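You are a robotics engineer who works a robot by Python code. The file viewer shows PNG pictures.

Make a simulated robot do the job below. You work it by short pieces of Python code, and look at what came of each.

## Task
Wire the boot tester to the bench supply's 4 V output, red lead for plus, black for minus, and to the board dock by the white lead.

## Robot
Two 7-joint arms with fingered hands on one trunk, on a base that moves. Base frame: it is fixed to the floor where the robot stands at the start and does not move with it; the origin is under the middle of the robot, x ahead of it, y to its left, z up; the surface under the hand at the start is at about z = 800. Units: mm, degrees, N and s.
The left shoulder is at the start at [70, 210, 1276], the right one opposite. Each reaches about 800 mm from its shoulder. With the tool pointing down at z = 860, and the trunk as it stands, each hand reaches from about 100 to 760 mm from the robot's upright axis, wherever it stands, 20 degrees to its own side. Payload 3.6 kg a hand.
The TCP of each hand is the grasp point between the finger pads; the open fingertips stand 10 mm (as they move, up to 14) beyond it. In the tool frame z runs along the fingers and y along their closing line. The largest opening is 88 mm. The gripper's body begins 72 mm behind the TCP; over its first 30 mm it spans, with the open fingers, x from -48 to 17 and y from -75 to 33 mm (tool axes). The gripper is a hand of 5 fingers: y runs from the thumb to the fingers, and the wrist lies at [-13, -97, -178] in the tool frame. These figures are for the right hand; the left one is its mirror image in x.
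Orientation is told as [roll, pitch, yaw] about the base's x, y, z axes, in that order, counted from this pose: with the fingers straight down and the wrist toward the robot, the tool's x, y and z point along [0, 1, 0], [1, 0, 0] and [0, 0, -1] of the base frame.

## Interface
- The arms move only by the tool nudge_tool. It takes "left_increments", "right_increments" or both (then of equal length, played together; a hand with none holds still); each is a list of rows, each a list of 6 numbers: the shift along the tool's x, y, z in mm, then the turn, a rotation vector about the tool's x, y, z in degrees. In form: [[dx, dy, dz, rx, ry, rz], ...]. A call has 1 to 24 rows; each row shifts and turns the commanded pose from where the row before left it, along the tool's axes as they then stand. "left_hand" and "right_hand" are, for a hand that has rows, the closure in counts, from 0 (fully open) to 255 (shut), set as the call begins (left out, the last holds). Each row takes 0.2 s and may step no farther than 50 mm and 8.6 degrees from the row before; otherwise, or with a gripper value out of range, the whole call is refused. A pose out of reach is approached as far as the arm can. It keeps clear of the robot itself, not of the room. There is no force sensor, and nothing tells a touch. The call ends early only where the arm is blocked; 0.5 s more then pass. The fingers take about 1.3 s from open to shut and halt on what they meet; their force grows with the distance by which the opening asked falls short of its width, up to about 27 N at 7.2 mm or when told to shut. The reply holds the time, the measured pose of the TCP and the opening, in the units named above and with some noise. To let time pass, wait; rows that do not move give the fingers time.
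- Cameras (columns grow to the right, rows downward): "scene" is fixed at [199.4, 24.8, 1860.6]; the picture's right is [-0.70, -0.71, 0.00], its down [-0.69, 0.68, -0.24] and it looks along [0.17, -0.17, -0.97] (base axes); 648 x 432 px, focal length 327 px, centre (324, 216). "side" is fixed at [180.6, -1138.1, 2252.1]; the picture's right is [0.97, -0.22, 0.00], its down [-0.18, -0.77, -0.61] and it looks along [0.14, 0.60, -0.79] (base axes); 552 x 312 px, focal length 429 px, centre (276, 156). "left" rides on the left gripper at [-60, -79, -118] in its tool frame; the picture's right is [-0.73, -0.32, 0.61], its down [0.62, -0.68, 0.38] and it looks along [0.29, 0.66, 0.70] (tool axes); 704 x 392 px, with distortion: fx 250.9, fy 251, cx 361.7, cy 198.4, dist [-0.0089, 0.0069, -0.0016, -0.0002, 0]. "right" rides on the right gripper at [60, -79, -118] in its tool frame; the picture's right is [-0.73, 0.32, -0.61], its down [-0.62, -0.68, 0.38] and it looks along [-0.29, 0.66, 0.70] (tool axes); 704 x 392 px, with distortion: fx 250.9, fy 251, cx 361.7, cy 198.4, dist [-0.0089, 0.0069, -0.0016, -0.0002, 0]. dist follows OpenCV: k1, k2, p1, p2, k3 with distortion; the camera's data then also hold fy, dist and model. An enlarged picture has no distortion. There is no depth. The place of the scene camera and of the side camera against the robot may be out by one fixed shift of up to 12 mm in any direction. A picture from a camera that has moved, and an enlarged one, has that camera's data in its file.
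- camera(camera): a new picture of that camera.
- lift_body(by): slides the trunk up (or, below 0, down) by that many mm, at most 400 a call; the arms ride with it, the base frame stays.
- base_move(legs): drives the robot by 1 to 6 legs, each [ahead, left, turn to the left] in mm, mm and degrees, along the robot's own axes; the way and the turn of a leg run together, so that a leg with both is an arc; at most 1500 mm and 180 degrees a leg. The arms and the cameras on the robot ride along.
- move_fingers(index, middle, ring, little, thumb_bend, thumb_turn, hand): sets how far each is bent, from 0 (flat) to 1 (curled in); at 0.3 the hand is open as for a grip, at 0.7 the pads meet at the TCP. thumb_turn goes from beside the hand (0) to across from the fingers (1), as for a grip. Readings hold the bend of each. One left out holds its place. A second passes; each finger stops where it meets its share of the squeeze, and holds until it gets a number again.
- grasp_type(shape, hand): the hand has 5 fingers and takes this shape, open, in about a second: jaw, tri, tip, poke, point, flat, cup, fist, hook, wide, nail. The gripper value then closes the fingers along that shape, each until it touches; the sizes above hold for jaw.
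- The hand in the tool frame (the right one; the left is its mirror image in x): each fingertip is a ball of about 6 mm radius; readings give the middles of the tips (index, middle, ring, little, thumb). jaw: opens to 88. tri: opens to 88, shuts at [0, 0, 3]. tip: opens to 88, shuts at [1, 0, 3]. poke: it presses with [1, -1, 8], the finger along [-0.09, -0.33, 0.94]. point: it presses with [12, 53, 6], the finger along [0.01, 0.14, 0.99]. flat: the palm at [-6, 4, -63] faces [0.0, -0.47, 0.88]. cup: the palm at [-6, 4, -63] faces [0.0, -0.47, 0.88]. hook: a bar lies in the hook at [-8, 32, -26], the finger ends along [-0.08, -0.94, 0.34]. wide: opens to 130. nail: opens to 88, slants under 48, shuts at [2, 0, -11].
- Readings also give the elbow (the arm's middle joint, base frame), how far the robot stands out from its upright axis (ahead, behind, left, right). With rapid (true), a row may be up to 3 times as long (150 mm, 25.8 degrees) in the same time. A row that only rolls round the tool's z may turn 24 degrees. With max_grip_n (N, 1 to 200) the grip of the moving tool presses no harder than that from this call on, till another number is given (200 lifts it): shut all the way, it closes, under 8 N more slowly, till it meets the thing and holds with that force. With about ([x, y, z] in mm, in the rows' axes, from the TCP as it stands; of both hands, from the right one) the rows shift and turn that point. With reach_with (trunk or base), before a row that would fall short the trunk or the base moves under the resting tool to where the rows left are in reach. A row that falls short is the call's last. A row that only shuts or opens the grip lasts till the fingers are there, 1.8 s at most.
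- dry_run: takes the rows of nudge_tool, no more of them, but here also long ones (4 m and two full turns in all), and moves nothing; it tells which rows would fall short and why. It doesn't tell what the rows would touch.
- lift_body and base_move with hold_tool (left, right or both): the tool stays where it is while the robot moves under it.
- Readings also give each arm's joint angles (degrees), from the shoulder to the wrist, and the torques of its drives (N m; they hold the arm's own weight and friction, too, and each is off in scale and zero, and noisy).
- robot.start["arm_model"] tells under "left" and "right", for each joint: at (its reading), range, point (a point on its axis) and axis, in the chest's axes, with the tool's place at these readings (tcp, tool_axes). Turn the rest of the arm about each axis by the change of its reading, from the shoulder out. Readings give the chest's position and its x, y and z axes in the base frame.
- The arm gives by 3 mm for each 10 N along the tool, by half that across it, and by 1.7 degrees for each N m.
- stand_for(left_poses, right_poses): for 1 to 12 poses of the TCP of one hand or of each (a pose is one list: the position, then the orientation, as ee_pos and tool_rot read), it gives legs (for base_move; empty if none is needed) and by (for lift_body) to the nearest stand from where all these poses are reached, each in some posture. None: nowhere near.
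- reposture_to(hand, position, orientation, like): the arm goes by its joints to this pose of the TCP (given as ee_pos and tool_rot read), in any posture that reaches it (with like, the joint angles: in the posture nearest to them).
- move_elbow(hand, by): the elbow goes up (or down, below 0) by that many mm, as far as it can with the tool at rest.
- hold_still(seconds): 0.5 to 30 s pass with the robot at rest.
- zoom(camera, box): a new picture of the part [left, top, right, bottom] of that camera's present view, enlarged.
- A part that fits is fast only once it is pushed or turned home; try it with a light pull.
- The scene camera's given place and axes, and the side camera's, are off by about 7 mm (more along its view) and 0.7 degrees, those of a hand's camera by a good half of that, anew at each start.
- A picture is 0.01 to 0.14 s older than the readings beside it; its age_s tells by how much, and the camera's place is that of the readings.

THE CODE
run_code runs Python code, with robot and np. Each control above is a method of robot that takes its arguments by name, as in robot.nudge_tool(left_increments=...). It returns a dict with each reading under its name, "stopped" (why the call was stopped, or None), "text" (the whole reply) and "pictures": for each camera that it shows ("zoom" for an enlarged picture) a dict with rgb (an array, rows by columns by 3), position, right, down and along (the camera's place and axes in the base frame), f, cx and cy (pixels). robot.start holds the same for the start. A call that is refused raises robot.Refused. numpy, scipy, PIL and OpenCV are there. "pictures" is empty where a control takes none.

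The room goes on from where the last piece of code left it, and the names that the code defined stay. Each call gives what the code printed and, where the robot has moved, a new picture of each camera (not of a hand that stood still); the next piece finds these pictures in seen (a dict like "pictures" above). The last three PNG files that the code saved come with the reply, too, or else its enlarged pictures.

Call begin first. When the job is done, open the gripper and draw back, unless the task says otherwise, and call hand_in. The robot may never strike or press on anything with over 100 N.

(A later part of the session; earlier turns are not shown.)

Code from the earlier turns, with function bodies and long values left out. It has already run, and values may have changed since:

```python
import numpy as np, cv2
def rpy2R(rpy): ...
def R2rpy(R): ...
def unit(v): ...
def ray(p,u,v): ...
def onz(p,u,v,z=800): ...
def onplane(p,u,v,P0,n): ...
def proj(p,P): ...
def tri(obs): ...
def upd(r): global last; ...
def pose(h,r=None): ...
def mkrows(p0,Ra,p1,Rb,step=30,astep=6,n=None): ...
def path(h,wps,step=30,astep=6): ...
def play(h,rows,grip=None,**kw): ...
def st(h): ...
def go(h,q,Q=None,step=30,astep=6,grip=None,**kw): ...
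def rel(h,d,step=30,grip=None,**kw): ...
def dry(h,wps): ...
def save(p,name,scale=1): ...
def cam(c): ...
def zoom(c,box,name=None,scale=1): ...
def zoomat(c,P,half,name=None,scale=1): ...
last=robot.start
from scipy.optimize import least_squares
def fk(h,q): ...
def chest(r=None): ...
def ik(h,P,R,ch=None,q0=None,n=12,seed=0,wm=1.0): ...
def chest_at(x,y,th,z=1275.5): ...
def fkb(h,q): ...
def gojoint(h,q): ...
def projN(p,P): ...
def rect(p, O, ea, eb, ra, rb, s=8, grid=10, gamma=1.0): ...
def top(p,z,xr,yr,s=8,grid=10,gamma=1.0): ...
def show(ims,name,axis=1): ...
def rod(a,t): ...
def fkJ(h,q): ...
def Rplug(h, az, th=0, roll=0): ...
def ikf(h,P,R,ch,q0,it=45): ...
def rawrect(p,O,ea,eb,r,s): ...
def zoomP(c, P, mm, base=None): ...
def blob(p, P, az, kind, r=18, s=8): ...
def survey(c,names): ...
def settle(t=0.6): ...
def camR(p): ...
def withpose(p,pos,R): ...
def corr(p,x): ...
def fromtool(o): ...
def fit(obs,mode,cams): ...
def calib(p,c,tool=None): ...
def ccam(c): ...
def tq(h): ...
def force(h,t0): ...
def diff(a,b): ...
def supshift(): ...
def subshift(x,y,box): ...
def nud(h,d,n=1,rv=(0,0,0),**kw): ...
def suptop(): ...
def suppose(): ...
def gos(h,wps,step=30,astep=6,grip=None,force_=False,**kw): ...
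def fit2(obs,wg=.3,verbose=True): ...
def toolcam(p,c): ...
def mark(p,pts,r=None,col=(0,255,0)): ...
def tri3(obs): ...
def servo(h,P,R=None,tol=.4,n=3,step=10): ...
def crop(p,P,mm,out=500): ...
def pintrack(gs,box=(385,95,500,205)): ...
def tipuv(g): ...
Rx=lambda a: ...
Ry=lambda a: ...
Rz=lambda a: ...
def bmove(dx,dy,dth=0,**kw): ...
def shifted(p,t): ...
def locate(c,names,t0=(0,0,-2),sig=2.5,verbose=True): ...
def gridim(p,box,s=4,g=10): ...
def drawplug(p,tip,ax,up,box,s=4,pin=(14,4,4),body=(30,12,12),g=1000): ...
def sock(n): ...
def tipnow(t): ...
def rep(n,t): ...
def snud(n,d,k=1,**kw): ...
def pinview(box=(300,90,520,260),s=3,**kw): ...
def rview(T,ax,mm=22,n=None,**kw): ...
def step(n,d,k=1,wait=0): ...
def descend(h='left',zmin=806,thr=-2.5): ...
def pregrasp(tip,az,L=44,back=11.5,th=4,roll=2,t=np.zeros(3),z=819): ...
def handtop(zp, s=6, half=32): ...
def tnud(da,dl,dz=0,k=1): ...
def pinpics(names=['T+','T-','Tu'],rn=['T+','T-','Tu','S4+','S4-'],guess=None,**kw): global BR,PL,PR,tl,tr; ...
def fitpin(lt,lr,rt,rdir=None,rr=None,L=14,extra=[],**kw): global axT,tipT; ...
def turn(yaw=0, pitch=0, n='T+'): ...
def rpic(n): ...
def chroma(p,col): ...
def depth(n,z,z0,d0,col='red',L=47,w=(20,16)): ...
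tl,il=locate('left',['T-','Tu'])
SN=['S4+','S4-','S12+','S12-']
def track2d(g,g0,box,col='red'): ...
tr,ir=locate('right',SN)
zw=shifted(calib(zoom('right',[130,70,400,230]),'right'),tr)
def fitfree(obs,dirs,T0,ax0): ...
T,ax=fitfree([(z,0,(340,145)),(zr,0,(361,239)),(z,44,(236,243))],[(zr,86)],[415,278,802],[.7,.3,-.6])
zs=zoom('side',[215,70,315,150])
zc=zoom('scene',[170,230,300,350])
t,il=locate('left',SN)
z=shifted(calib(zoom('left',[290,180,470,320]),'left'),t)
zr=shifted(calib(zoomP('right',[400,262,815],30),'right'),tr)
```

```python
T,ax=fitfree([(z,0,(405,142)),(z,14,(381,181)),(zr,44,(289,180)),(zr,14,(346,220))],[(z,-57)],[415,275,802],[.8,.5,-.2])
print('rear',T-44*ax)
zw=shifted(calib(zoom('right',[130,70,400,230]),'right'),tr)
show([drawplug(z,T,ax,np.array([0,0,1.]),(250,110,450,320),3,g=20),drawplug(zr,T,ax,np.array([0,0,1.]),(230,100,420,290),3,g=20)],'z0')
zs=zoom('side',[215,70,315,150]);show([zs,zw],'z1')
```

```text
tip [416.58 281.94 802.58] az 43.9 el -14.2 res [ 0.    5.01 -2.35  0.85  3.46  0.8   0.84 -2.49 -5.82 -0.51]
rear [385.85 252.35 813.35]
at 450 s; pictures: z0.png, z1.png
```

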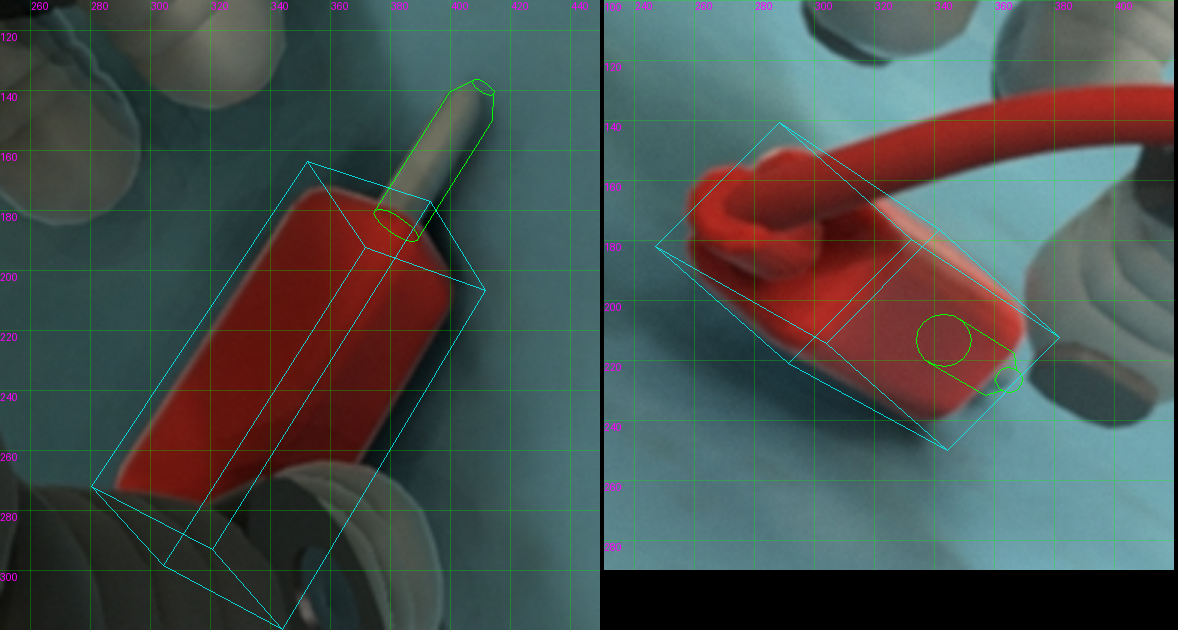

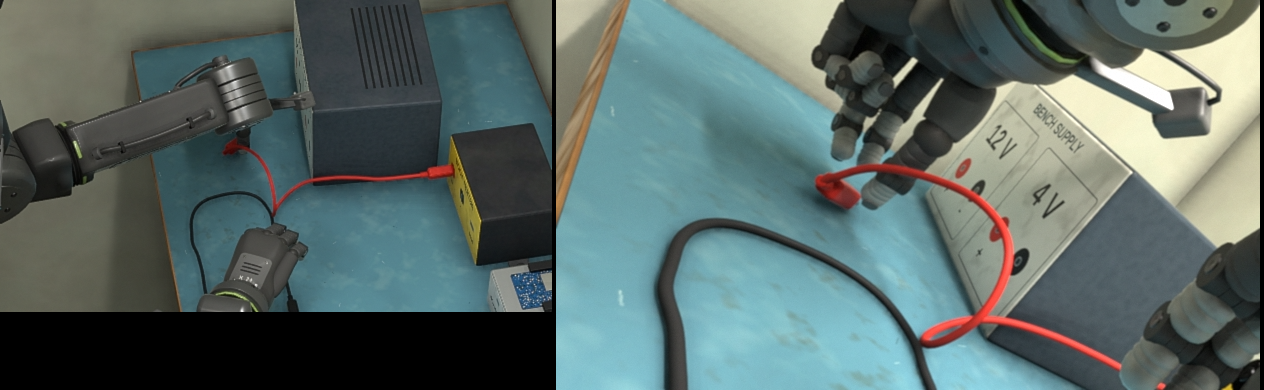

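```python
R=Rplug('left',20,4,3)
r=gos('left',[([395.5,260,822],R),([395.5,260,816],R)],step=3,astep=3);settle()
z=shifted(calib(zoom('left',[290,180,470,320]),'left'),t);zr=shifted(calib(zoomP('right',[400,262,815],30),'right'),tr)
show([z,zr],'z0');show(handtop(8),'z1')
```

```text
left pos [395.3, 259.5, 817.3] rot [-3.8, -2.9, 110.1] gap 25.8 q [6.3, 0.3, 38.9, 82.1, -43.2, -78.1, 86.3] elb [158.9, 3.1, 1032.5] t 452.4
at 453 s; pictures: scene, left, side, z0.png, z1.png
```

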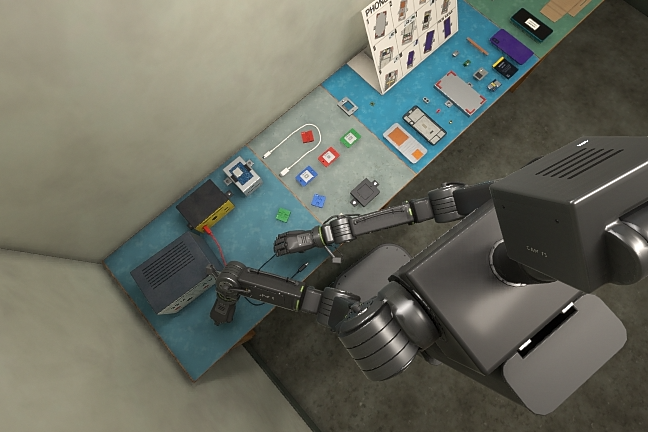

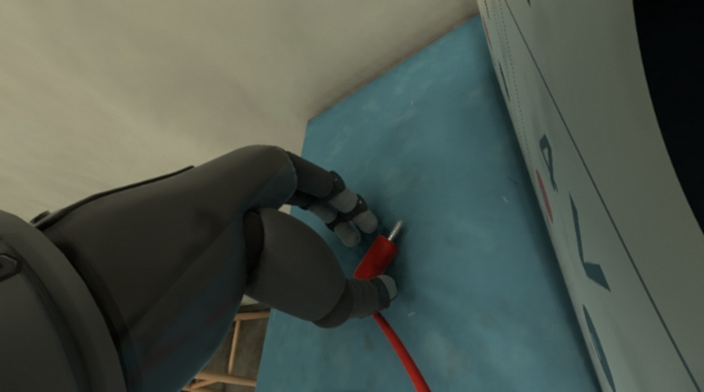

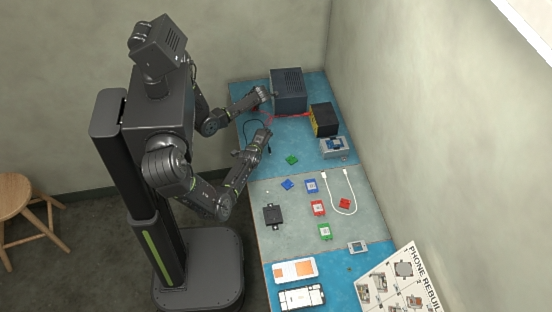

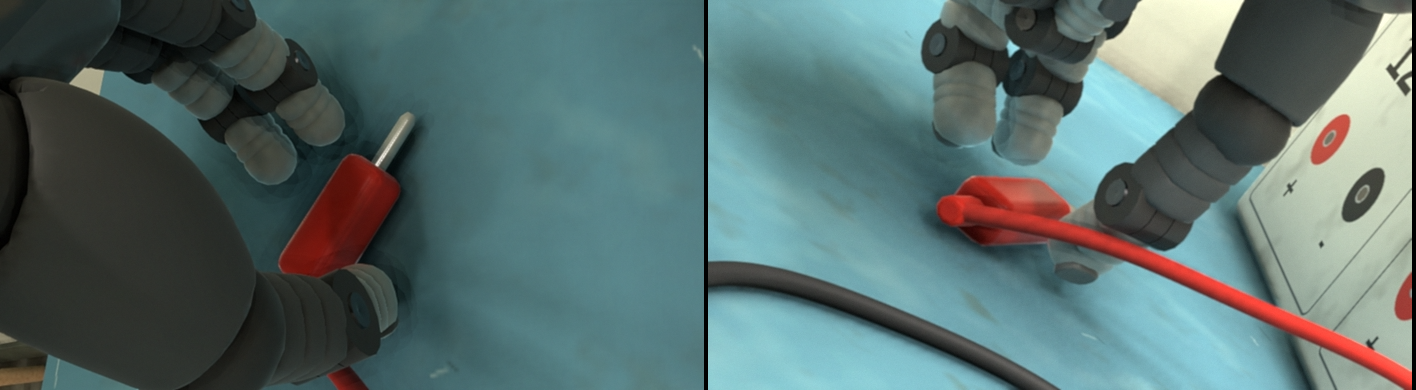

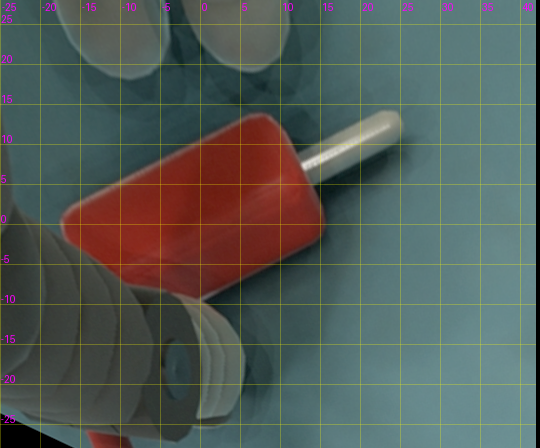

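```python
R=Rplug('left',8,4,3)
r=gos('left',[([392,260,817],R)],step=3,astep=3)
descend();nud('left',[0,0,1.2])
for g in (190,205,220): play('left',[[0]*6]*2,grip=g)
settle(.5);h1=handtop(4.2)
play('left',[[0]*6]*2,grip=234);settle(.8);print(np.array(last['left_fingertips'])[[0,1,4]].ravel(),last['left_finger_gap'])
zr=shifted(calib(zoomP('right',[400,262,815],30),'right'),tr)
show([h1,handtop(4.2)],'z0');save(zr,'z1')
```

```text
left pos [392.2, 260.4, 817.3] rot [-4.1, -3.3, 98.4] gap 25.8 q [0.7, 0.5, 37.0, 87.0, -37.9, -72.1, 77.8] elb [127.6, 9.7, 1025.7] t 454.3
contact [392.2, 261.5, 811.5] [ 0.3   0.38 -2.72]
[-7.   9.3  3.6  6.4 10.   2.9  0.1 -9.6  1.7] 6.8
at 465 s; pictures: scene, left, side, z0.png, z1.png
```

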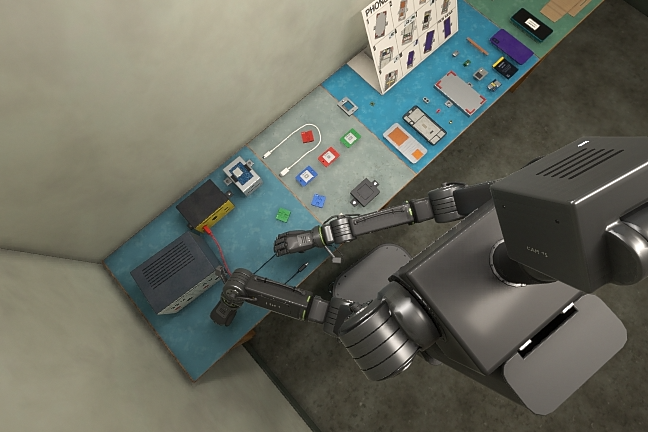

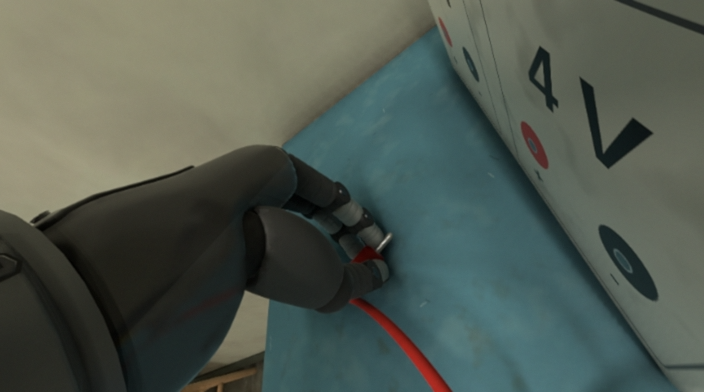

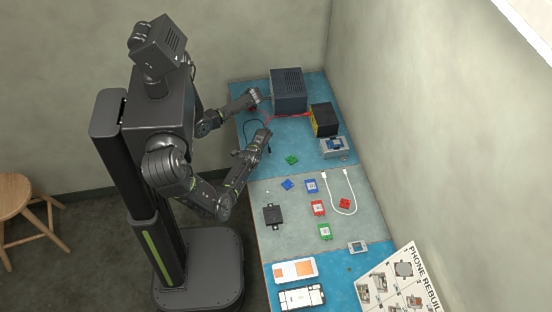

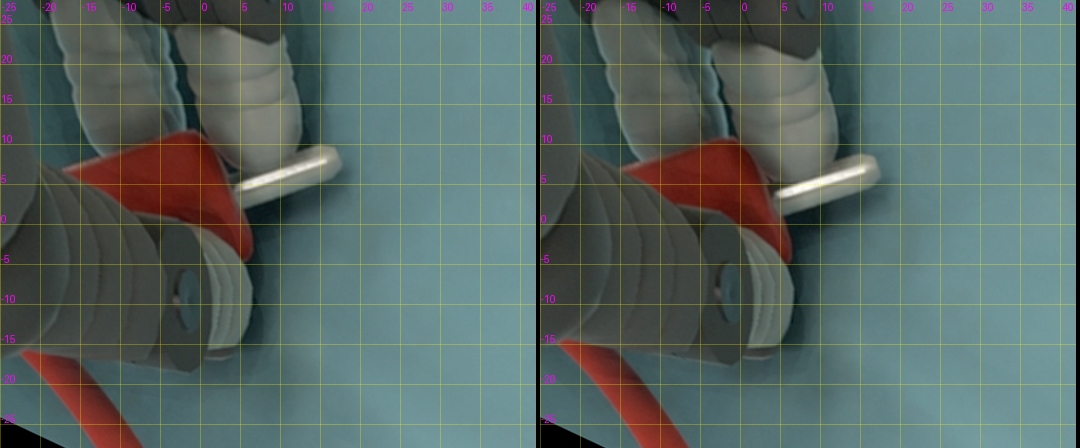

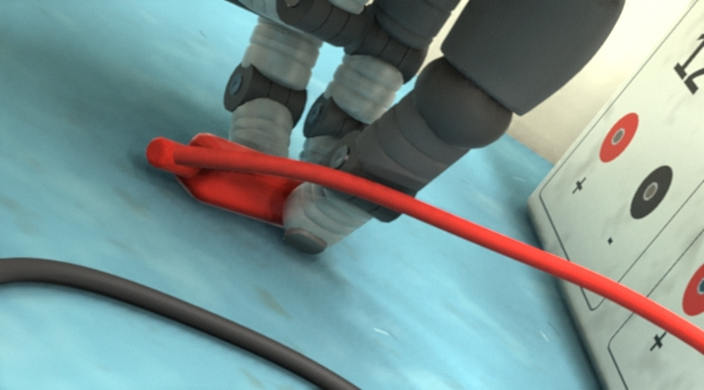

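```python
nud('left',[0,0,2])
gos('left',[([378,285,814.5],Rplug('left',0,4,3))],step=4,astep=2);nud('left',[0,0,-2])
play('left',[[0]*6]*3,grip=185);settle(1)
zr=shifted(calib(zoomP('right',[370,285,815],30),'right'),tr);zw=zoom('right',[130,70,400,230])
P,R=pose('left');z=calib(zoom('left',[260,180,470,330]),'left');a_=unit(-R[:,0]*[1,1,0])
show([rect(z,[P[0],P[1],P[2]-4.2],a_,np.cross([0,0,1],a_),[-45,42],[-28,28],7,5,.7),zr],'z0');save(zw,'z1')
```

```text
left pos [376.9, 285.7, 814.6] rot [-3.8, -3.0, 89.8] gap 6.5 q [-4.6, 3.7, 38.0, 88.6, -29.7, -66.0, 69.7] elb [100.3, 34.1, 1029.5] t 468.4
at 472 s; pictures: scene, left, side, z0.png, z1.png
```

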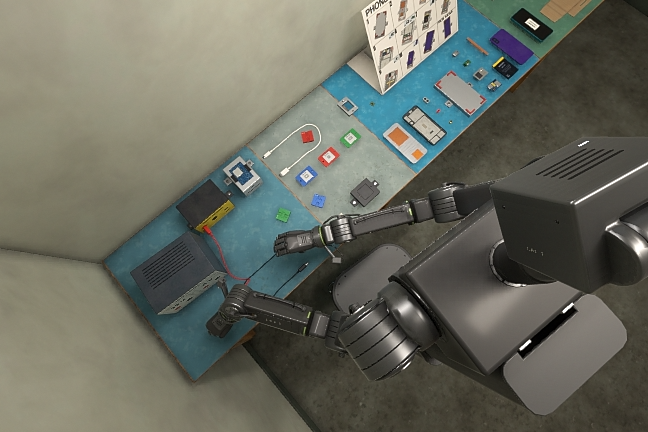

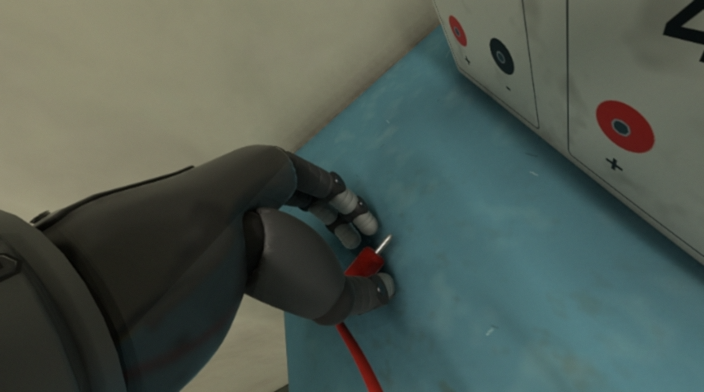

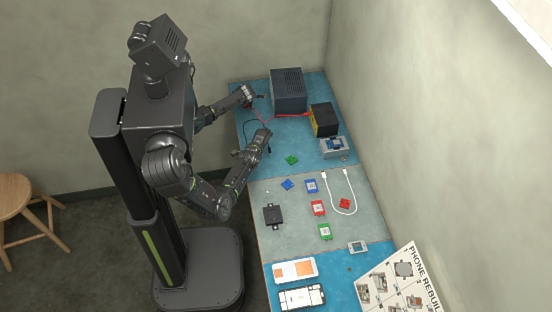

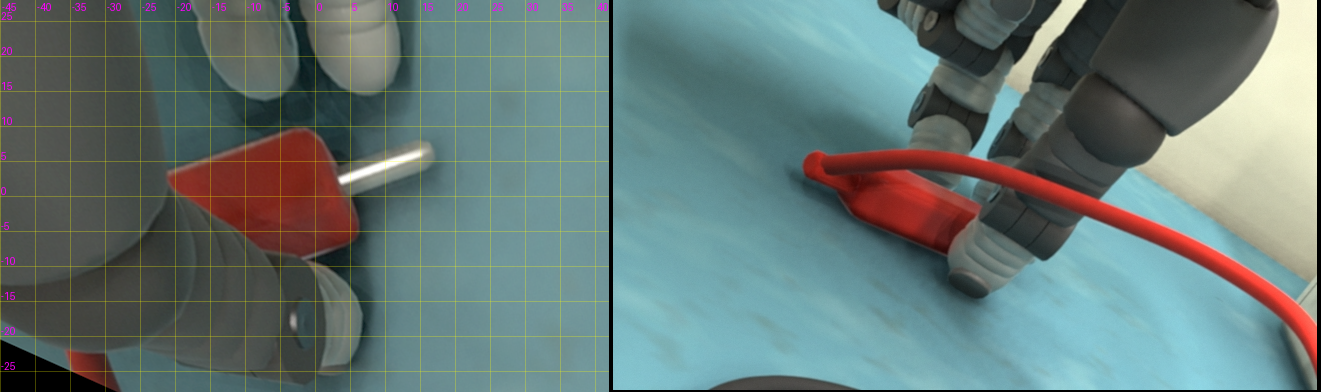

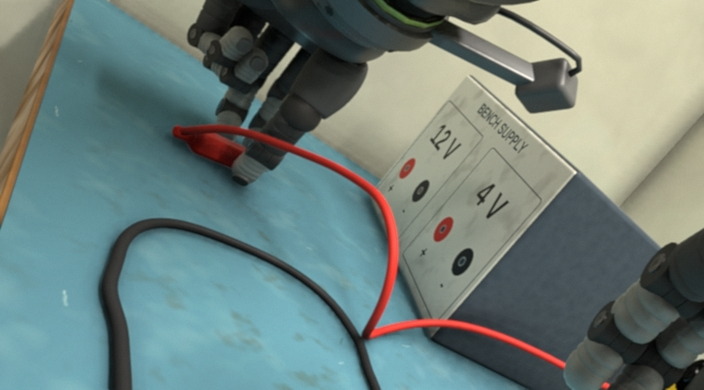

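```python
P,R=pose('left');l_=np.cross([0,0,1],a_)
nud('left',[0,0,1.5]);P,R=pose('left')
play('left',mkrows(P,R,P+a_*-14.3+l_*-2.7,Rz(15)@R,n=6));nud('left',[0,0,-1.5]);settle(.6);st('left')
zr=shifted(calib(zoomP('right',[370,285,815],30),'right'),tr)
show([handtop(4.2),zr],'z0')
```

```text
left pos [362.8, 282.1, 813.5] rot [-3.9, -2.9, 104.6] gap 23.3 q [-0.1, 0.7, 41.3, 86.8, -37.5, -72.9, 79.5] elb [122.6, 17.3, 1029.3] t 475.1
at 475 s; pictures: scene, left, side, z0.png
```

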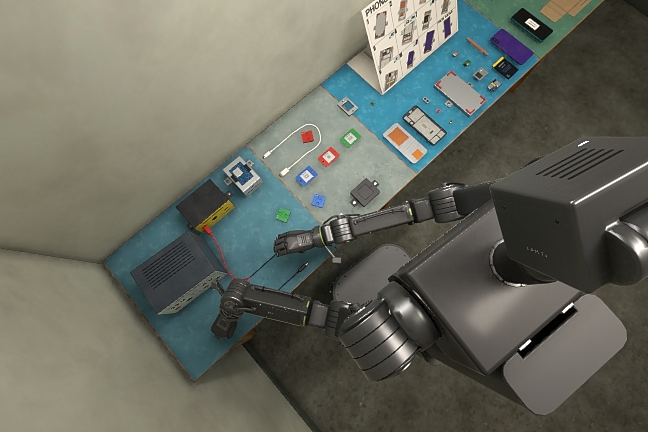

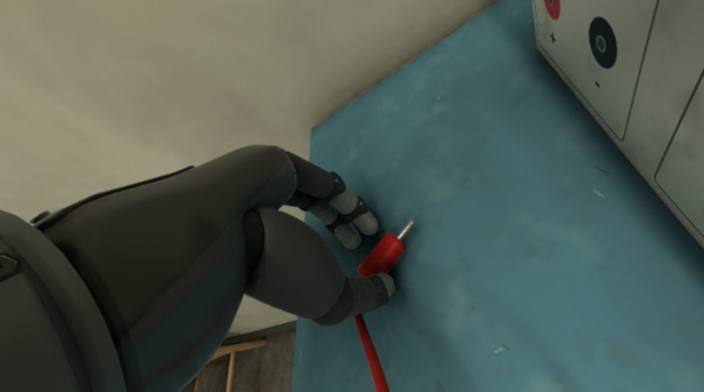

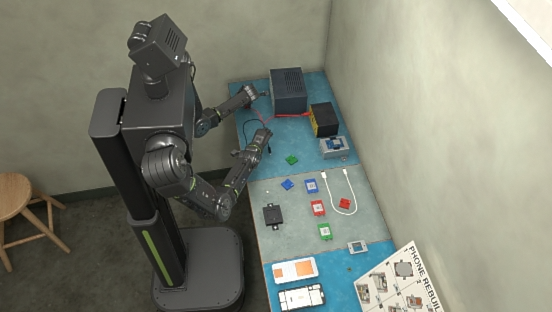

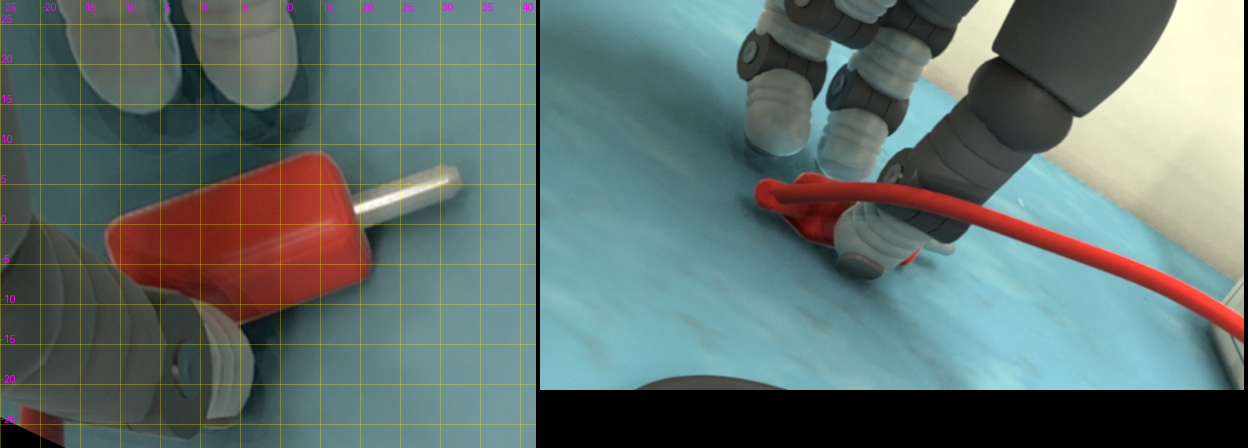

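```python
tnud(2,-1);descend();nud('left',[0,0,1.2])
for g in (205,220): play('left',[[0]*6]*2,grip=g)
settle(.5);h1=handtop(4.2)
play('left',[[0]*6]*2,grip=235);settle(.8);print(np.array(last['left_fingertips'])[[0,1,4]].ravel(),last['left_finger_gap'])
zr=shifted(calib(zoomP('right',[370,285,815],30),'right'),tr)
show([h1,handtop(4.2)],'z0');save(zr,'z1')
```

```text
contact [366.7, 280.8, 811.0] [ 2.21  1.68 -6.01]
[-7.2 10.8  3.1  8.3 11.7  3.3 -0.4 -8.1  1.4] 9.3
at 485 s; pictures: scene, left, side, z0.png, z1.png
```

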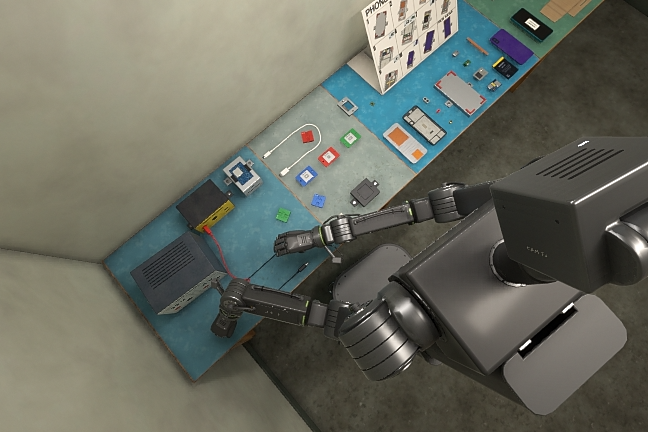

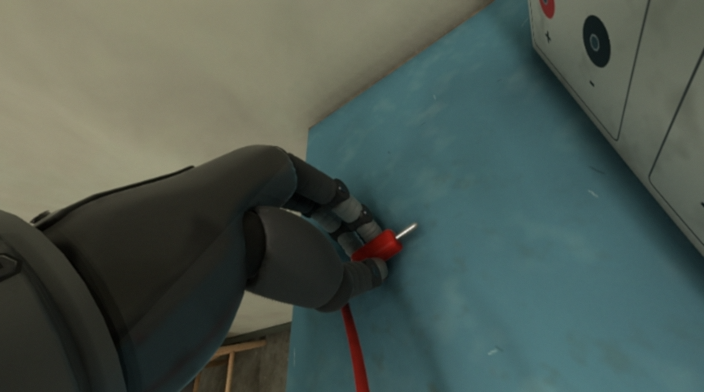

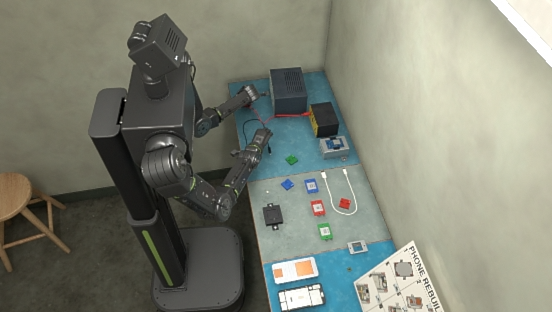

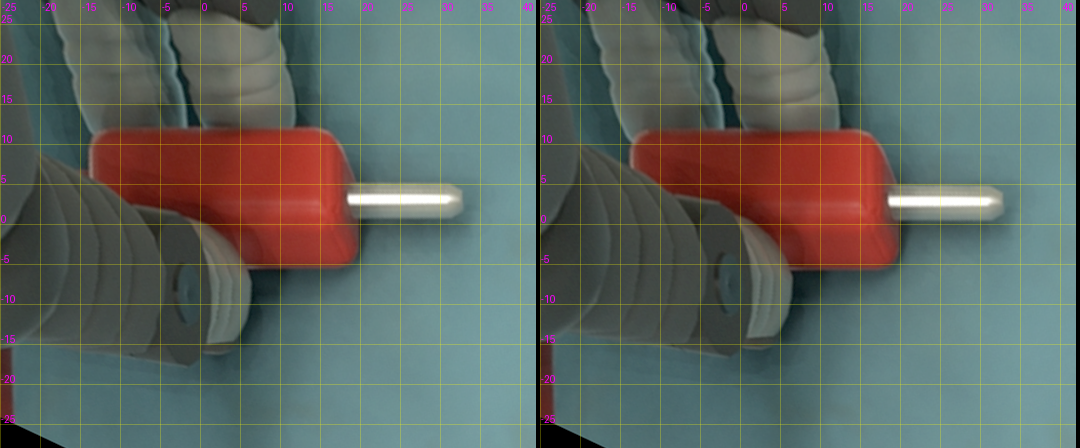

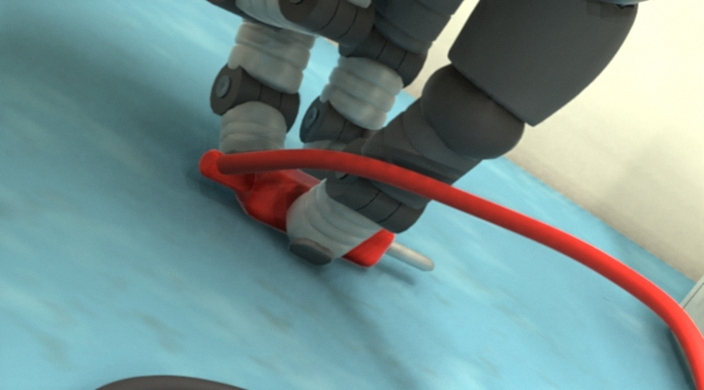

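```python
nud('left',[0,0,30],5)
gos('left',[([335,275,900],Rplug('left',0,10,8)),([315,260,900],Rplug('left',-6,10,8))],step=10,astep=4);settle()
zw=zoom('right',[100,40,400,230]);zs=zoom('side',[215,70,315,150]);show([zs,zw],'z1');pv,g=pinview();show(g,'z0')
```

```text
left pos [315.5, 259.7, 900.5] rot [-9.6, -8.1, 84.2] gap 9.8 q [-23.8, -2.0, 36.6, 119.1, -23.1, -68.2, 66.4] elb [-3.8, 15.9, 1043.2] t 489.5
at 490 s; pictures: scene, left, side, z1.png, z0.png
```

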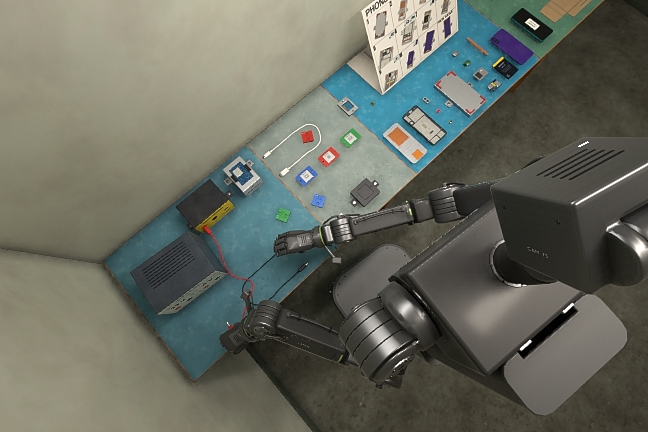

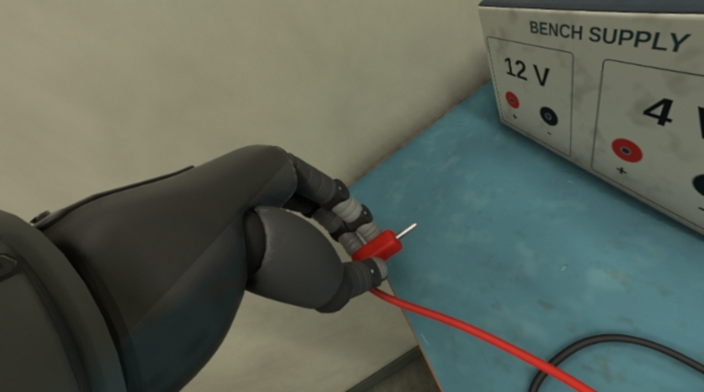

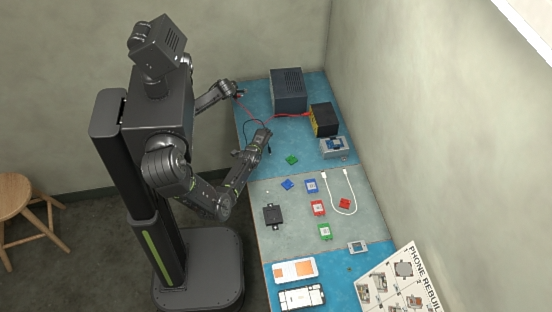

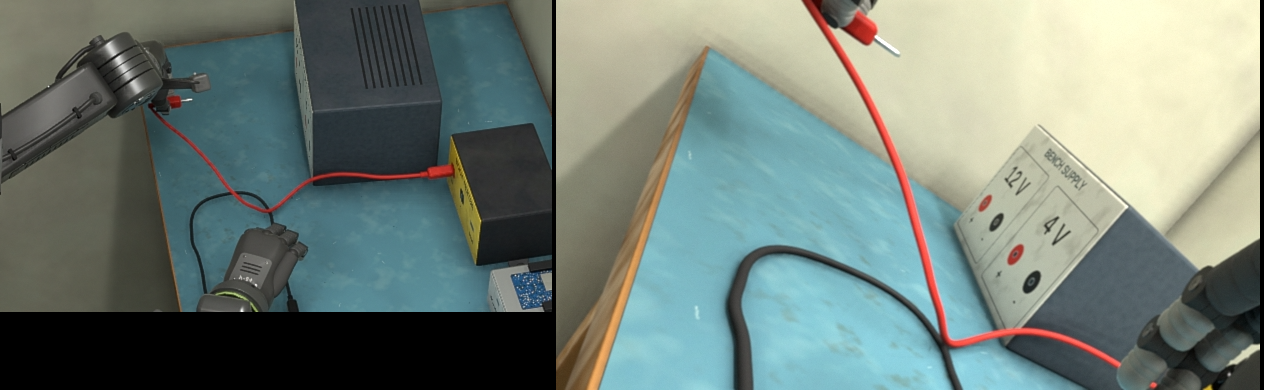

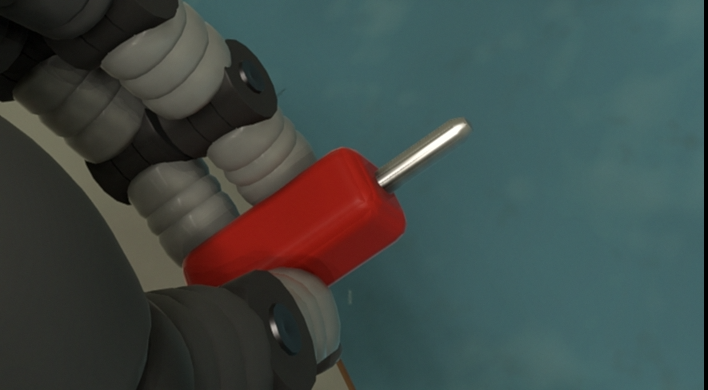

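```python
RT=Rplug('left',-5.8,4,8);tipT=np.array([-32.5,2,3.]);axT=np.array([-1,0,0.]);S,a=sock('S4+')
gos('left',[([305,270,825],RT),([370,262,825],RT),(S-a*50-RT@tipT-np.array([-1,1,-2.3]),RT)],step=8,astep=4);settle(1)
zw=zoom('right',[100,40,400,230]);zs=zoom('side',[215,70,315,150]);show([zs,zw],'z1')
pinpics(SN,SN);rep('S4+',tl);print(last['left_fingertips'],last['left_finger_gap'])
```

```text
left pos [400.0, 257.2, 846.9] rot [-4.1, -8.0, 84.2] gap 4.5 q [-11.4, 12.1, 21.5, 96.1, -27.8, -74.4, 80.2] elb [75.0, 74.5, 1038.7] t 495.5
left offset [-1.05  0.18 -3.18] used ['S4+', 'S4-', 'S12+', 'S12-'] res [-0.06  0.05 -0.04  0.05  0.06 -0.07  0.05 -0.03] sd [0.09 0.15 0.18]
right offset [0.69 0.01 0.05] used ['S12+', 'S12-'] res [ 0.02 -0.01 -0.02  0.01] sd [1.08 1.92 0.38]
model tip/root px L [457.17 118.28] [372.42 181.71] R [408.1  220.09] [353.26 188.17]
tip vs S4+ : along -49.26 left -0.97 up 1.20 | axis yaw -0.6 pitch 4.1
[[-7.0, 9.6, 3.5], [7.4, 10.2, 3.4], [21.6, -5.9, -46.5], [30.3, -5.6, -52.7], [0.1, -10.9, 3.2]] 4.6
at 497 s; pictures: scene, left, side, z1.png, z0.png
```

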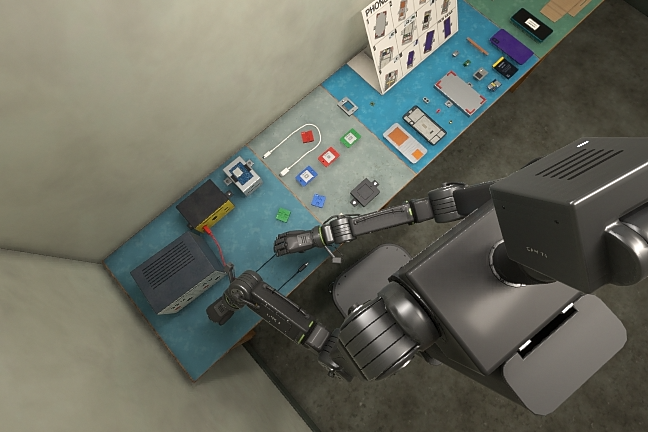

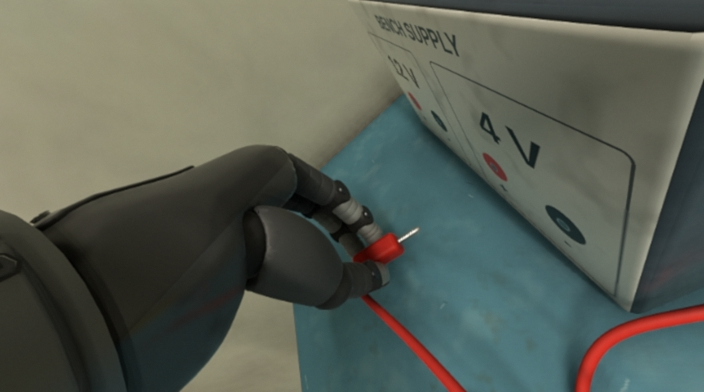

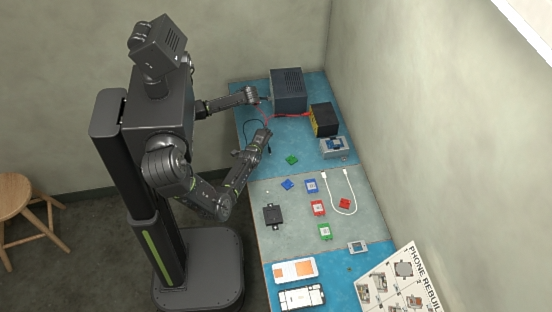

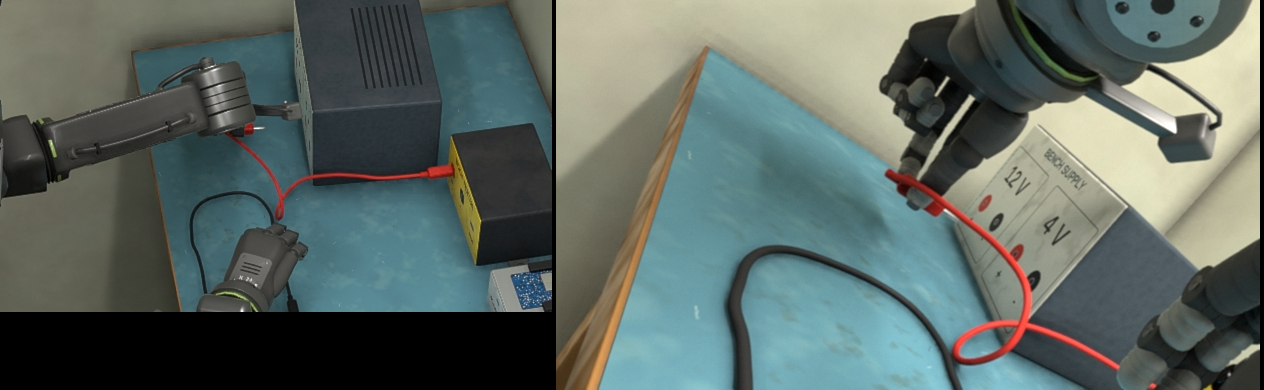

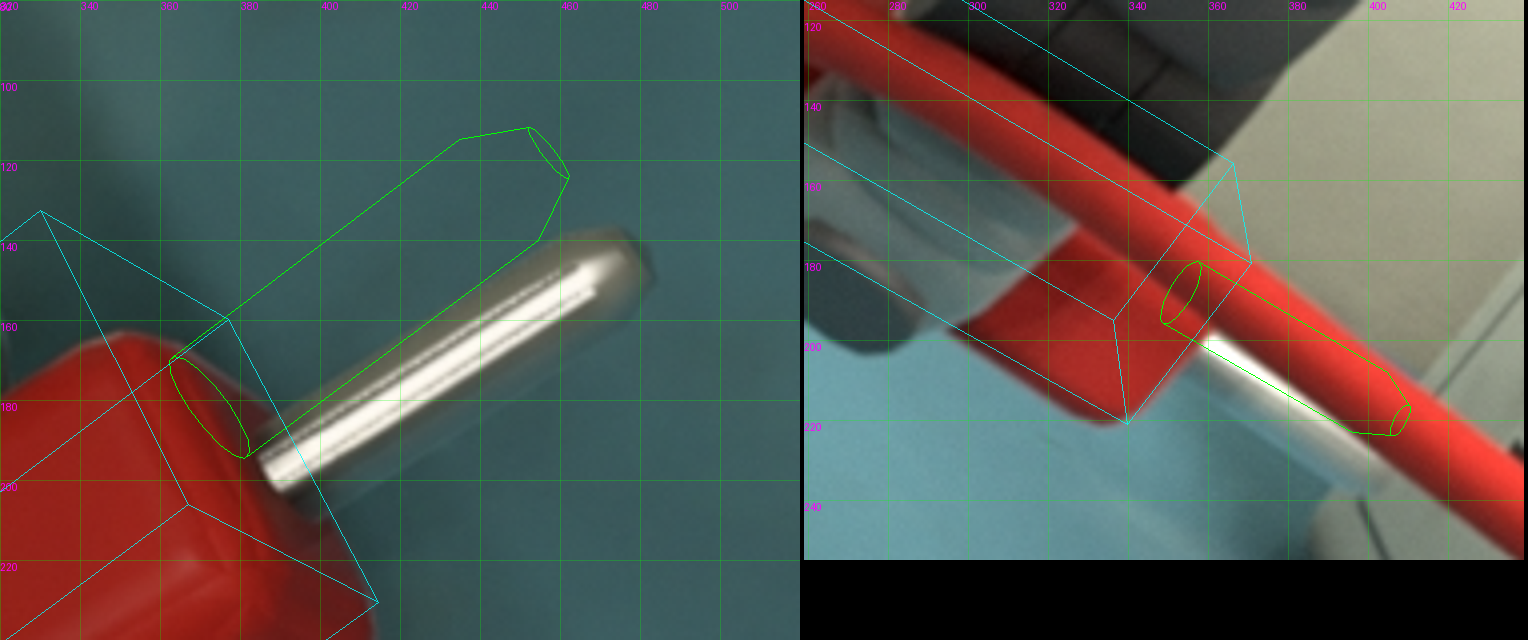

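```python
import inspect
st('left'); st('right')
```

```text
left pos [400.0, 257.2, 846.9] rot [-4.1, -8.0, 84.2] gap 4.6 q [-11.4, 12.1, 21.5, 96.1, -27.8, -74.4, 80.2] elb [75.0, 74.5, 1038.7] t 496.5
right pos [385.4, 10.2, 878.0] rot [0.4, -38.1, 57.8] gap 18.2 q [17.3, -3.8, -70.5, 68.0, 8.0, -2.8, 7.7] elb [144.3, -389.8, 1044.3] t 496.5
at 497 s; pictures: none, as the robot has not moved
```

```python
fitpin(np.array([479.5,143.5]),np.array([389,199.]),np.array([402,235.]),rr=np.array([354,201.]))
rep('S4+',tl); print(tl,tr)
```

```text
tipT [-32.72  -1.05   5.88] axT [-99.29  -1.1   11.81] res [ 0.39 -0.86 -0.51  0.99  0.98  1.32 -1.34 -1.5 ]
tip vs S4+ : along -48.84 left -3.60 up -2.06 | axis yaw -0.3 pitch -2.7
[-1.05  0.18 -3.18] [0.69 0.01 0.05]
at 497 s; pictures: z0.png
```

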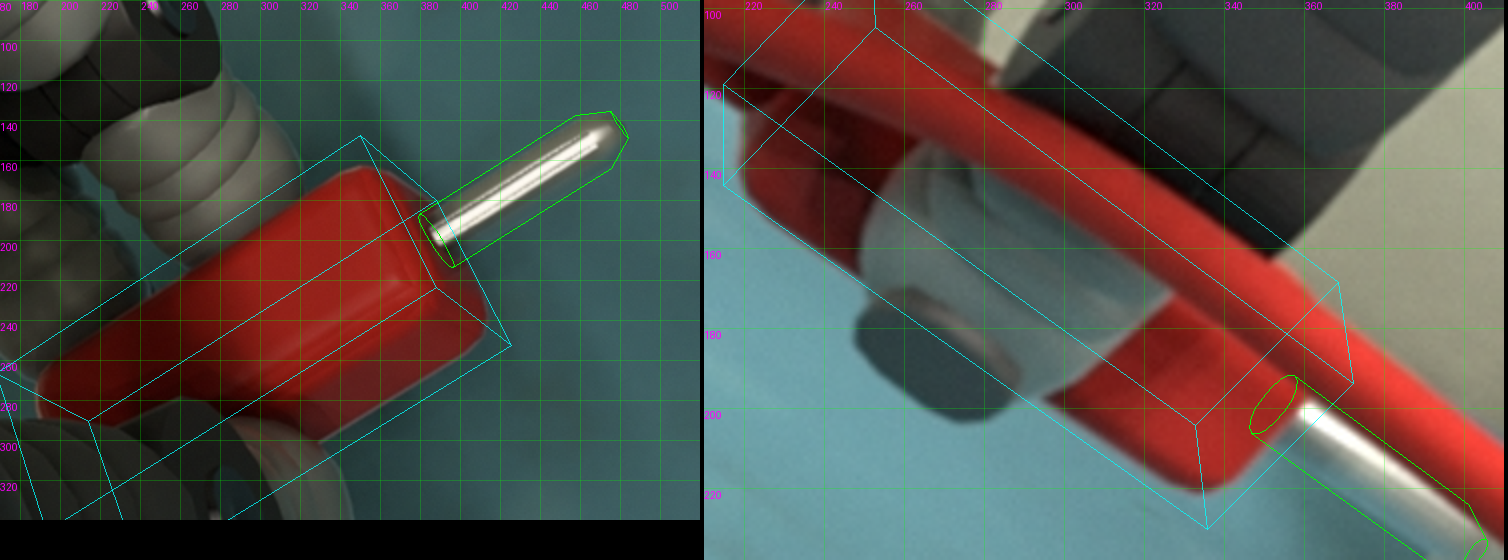

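```python
a=cam('left');b=cam('right');c=zoom('scene',[150,20,390,180])
show([a['rgb'],b['rgb']],'z0');show([c['rgb']],'z1')
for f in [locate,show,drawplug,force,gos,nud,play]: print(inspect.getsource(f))
```

```text
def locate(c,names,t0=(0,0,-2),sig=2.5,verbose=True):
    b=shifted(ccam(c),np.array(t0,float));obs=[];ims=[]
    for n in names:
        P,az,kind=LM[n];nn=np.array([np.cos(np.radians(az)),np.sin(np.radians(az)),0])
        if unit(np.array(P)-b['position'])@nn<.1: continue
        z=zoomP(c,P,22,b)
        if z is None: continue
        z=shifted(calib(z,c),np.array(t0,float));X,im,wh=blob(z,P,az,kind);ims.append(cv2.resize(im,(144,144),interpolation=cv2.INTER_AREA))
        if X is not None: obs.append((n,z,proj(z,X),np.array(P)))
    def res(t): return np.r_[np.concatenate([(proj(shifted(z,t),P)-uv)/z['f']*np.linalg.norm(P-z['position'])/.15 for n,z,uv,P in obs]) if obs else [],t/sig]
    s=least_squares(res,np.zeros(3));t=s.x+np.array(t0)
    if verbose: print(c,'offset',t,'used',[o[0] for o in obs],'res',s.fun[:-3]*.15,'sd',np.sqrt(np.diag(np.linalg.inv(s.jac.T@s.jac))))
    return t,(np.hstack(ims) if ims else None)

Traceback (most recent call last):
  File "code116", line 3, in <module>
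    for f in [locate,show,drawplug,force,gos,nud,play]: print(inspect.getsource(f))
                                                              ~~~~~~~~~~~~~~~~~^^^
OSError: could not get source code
at 497 s; pictures: z0.png, z1.png
```

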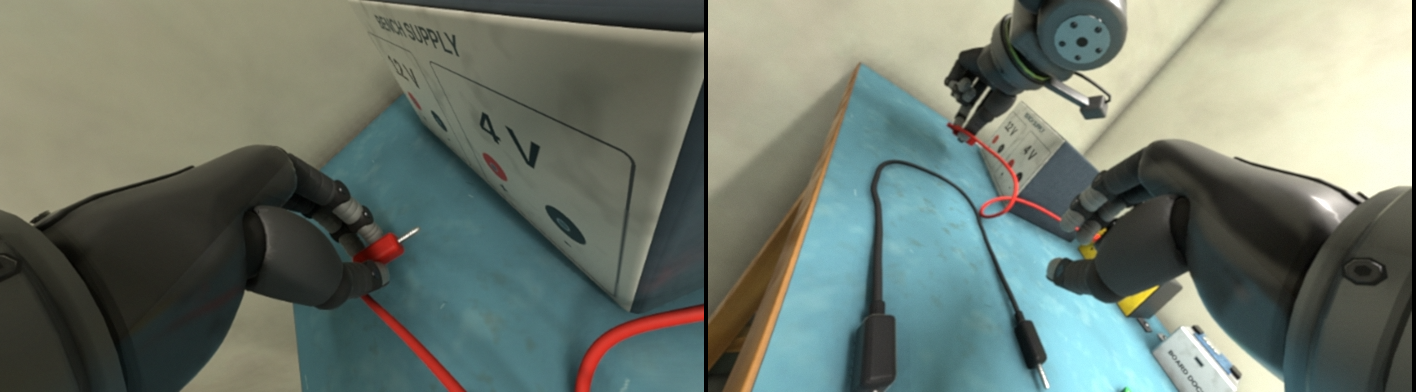

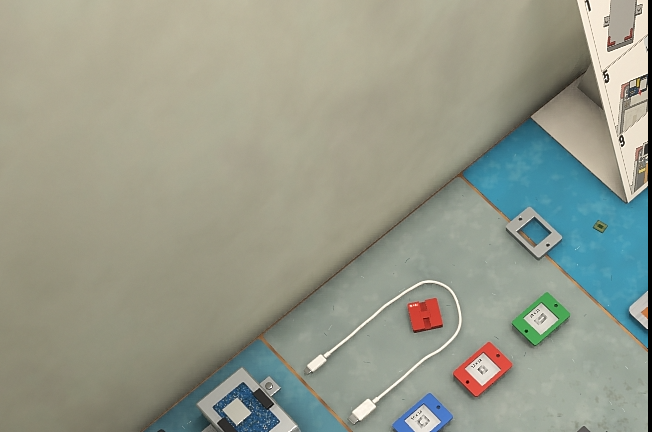

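```python
nud('right',[-10,0,-25],3)
turn(0.3,2.5,'S4+')
snud('S4+',[0,3.5,2],2);settle(.6)
pinpics(SN,SN)
rep('S4+',tl)
```

```text
left offset [-0.81  1.14 -1.82] used ['S4+', 'S4-', 'S12+', 'S12-'] res [-0.04  0.02 -0.01  0.02  0.02 -0.02  0.03 -0.02] sd [0.09 0.14 0.18]
right offset [ 0.  0. -2.] used [] res [] sd [2.5 2.5 2.5]
model tip/root px L [479.95 142.52] [388.22 200.51] R [408.36 226.17] [360.77 190.63]
tip vs S4+ : along -48.74 left 0.26 up -1.50 | axis yaw 0.1 pitch -0.2
at 500 s; pictures: scene, right, left, side, z0.png
```

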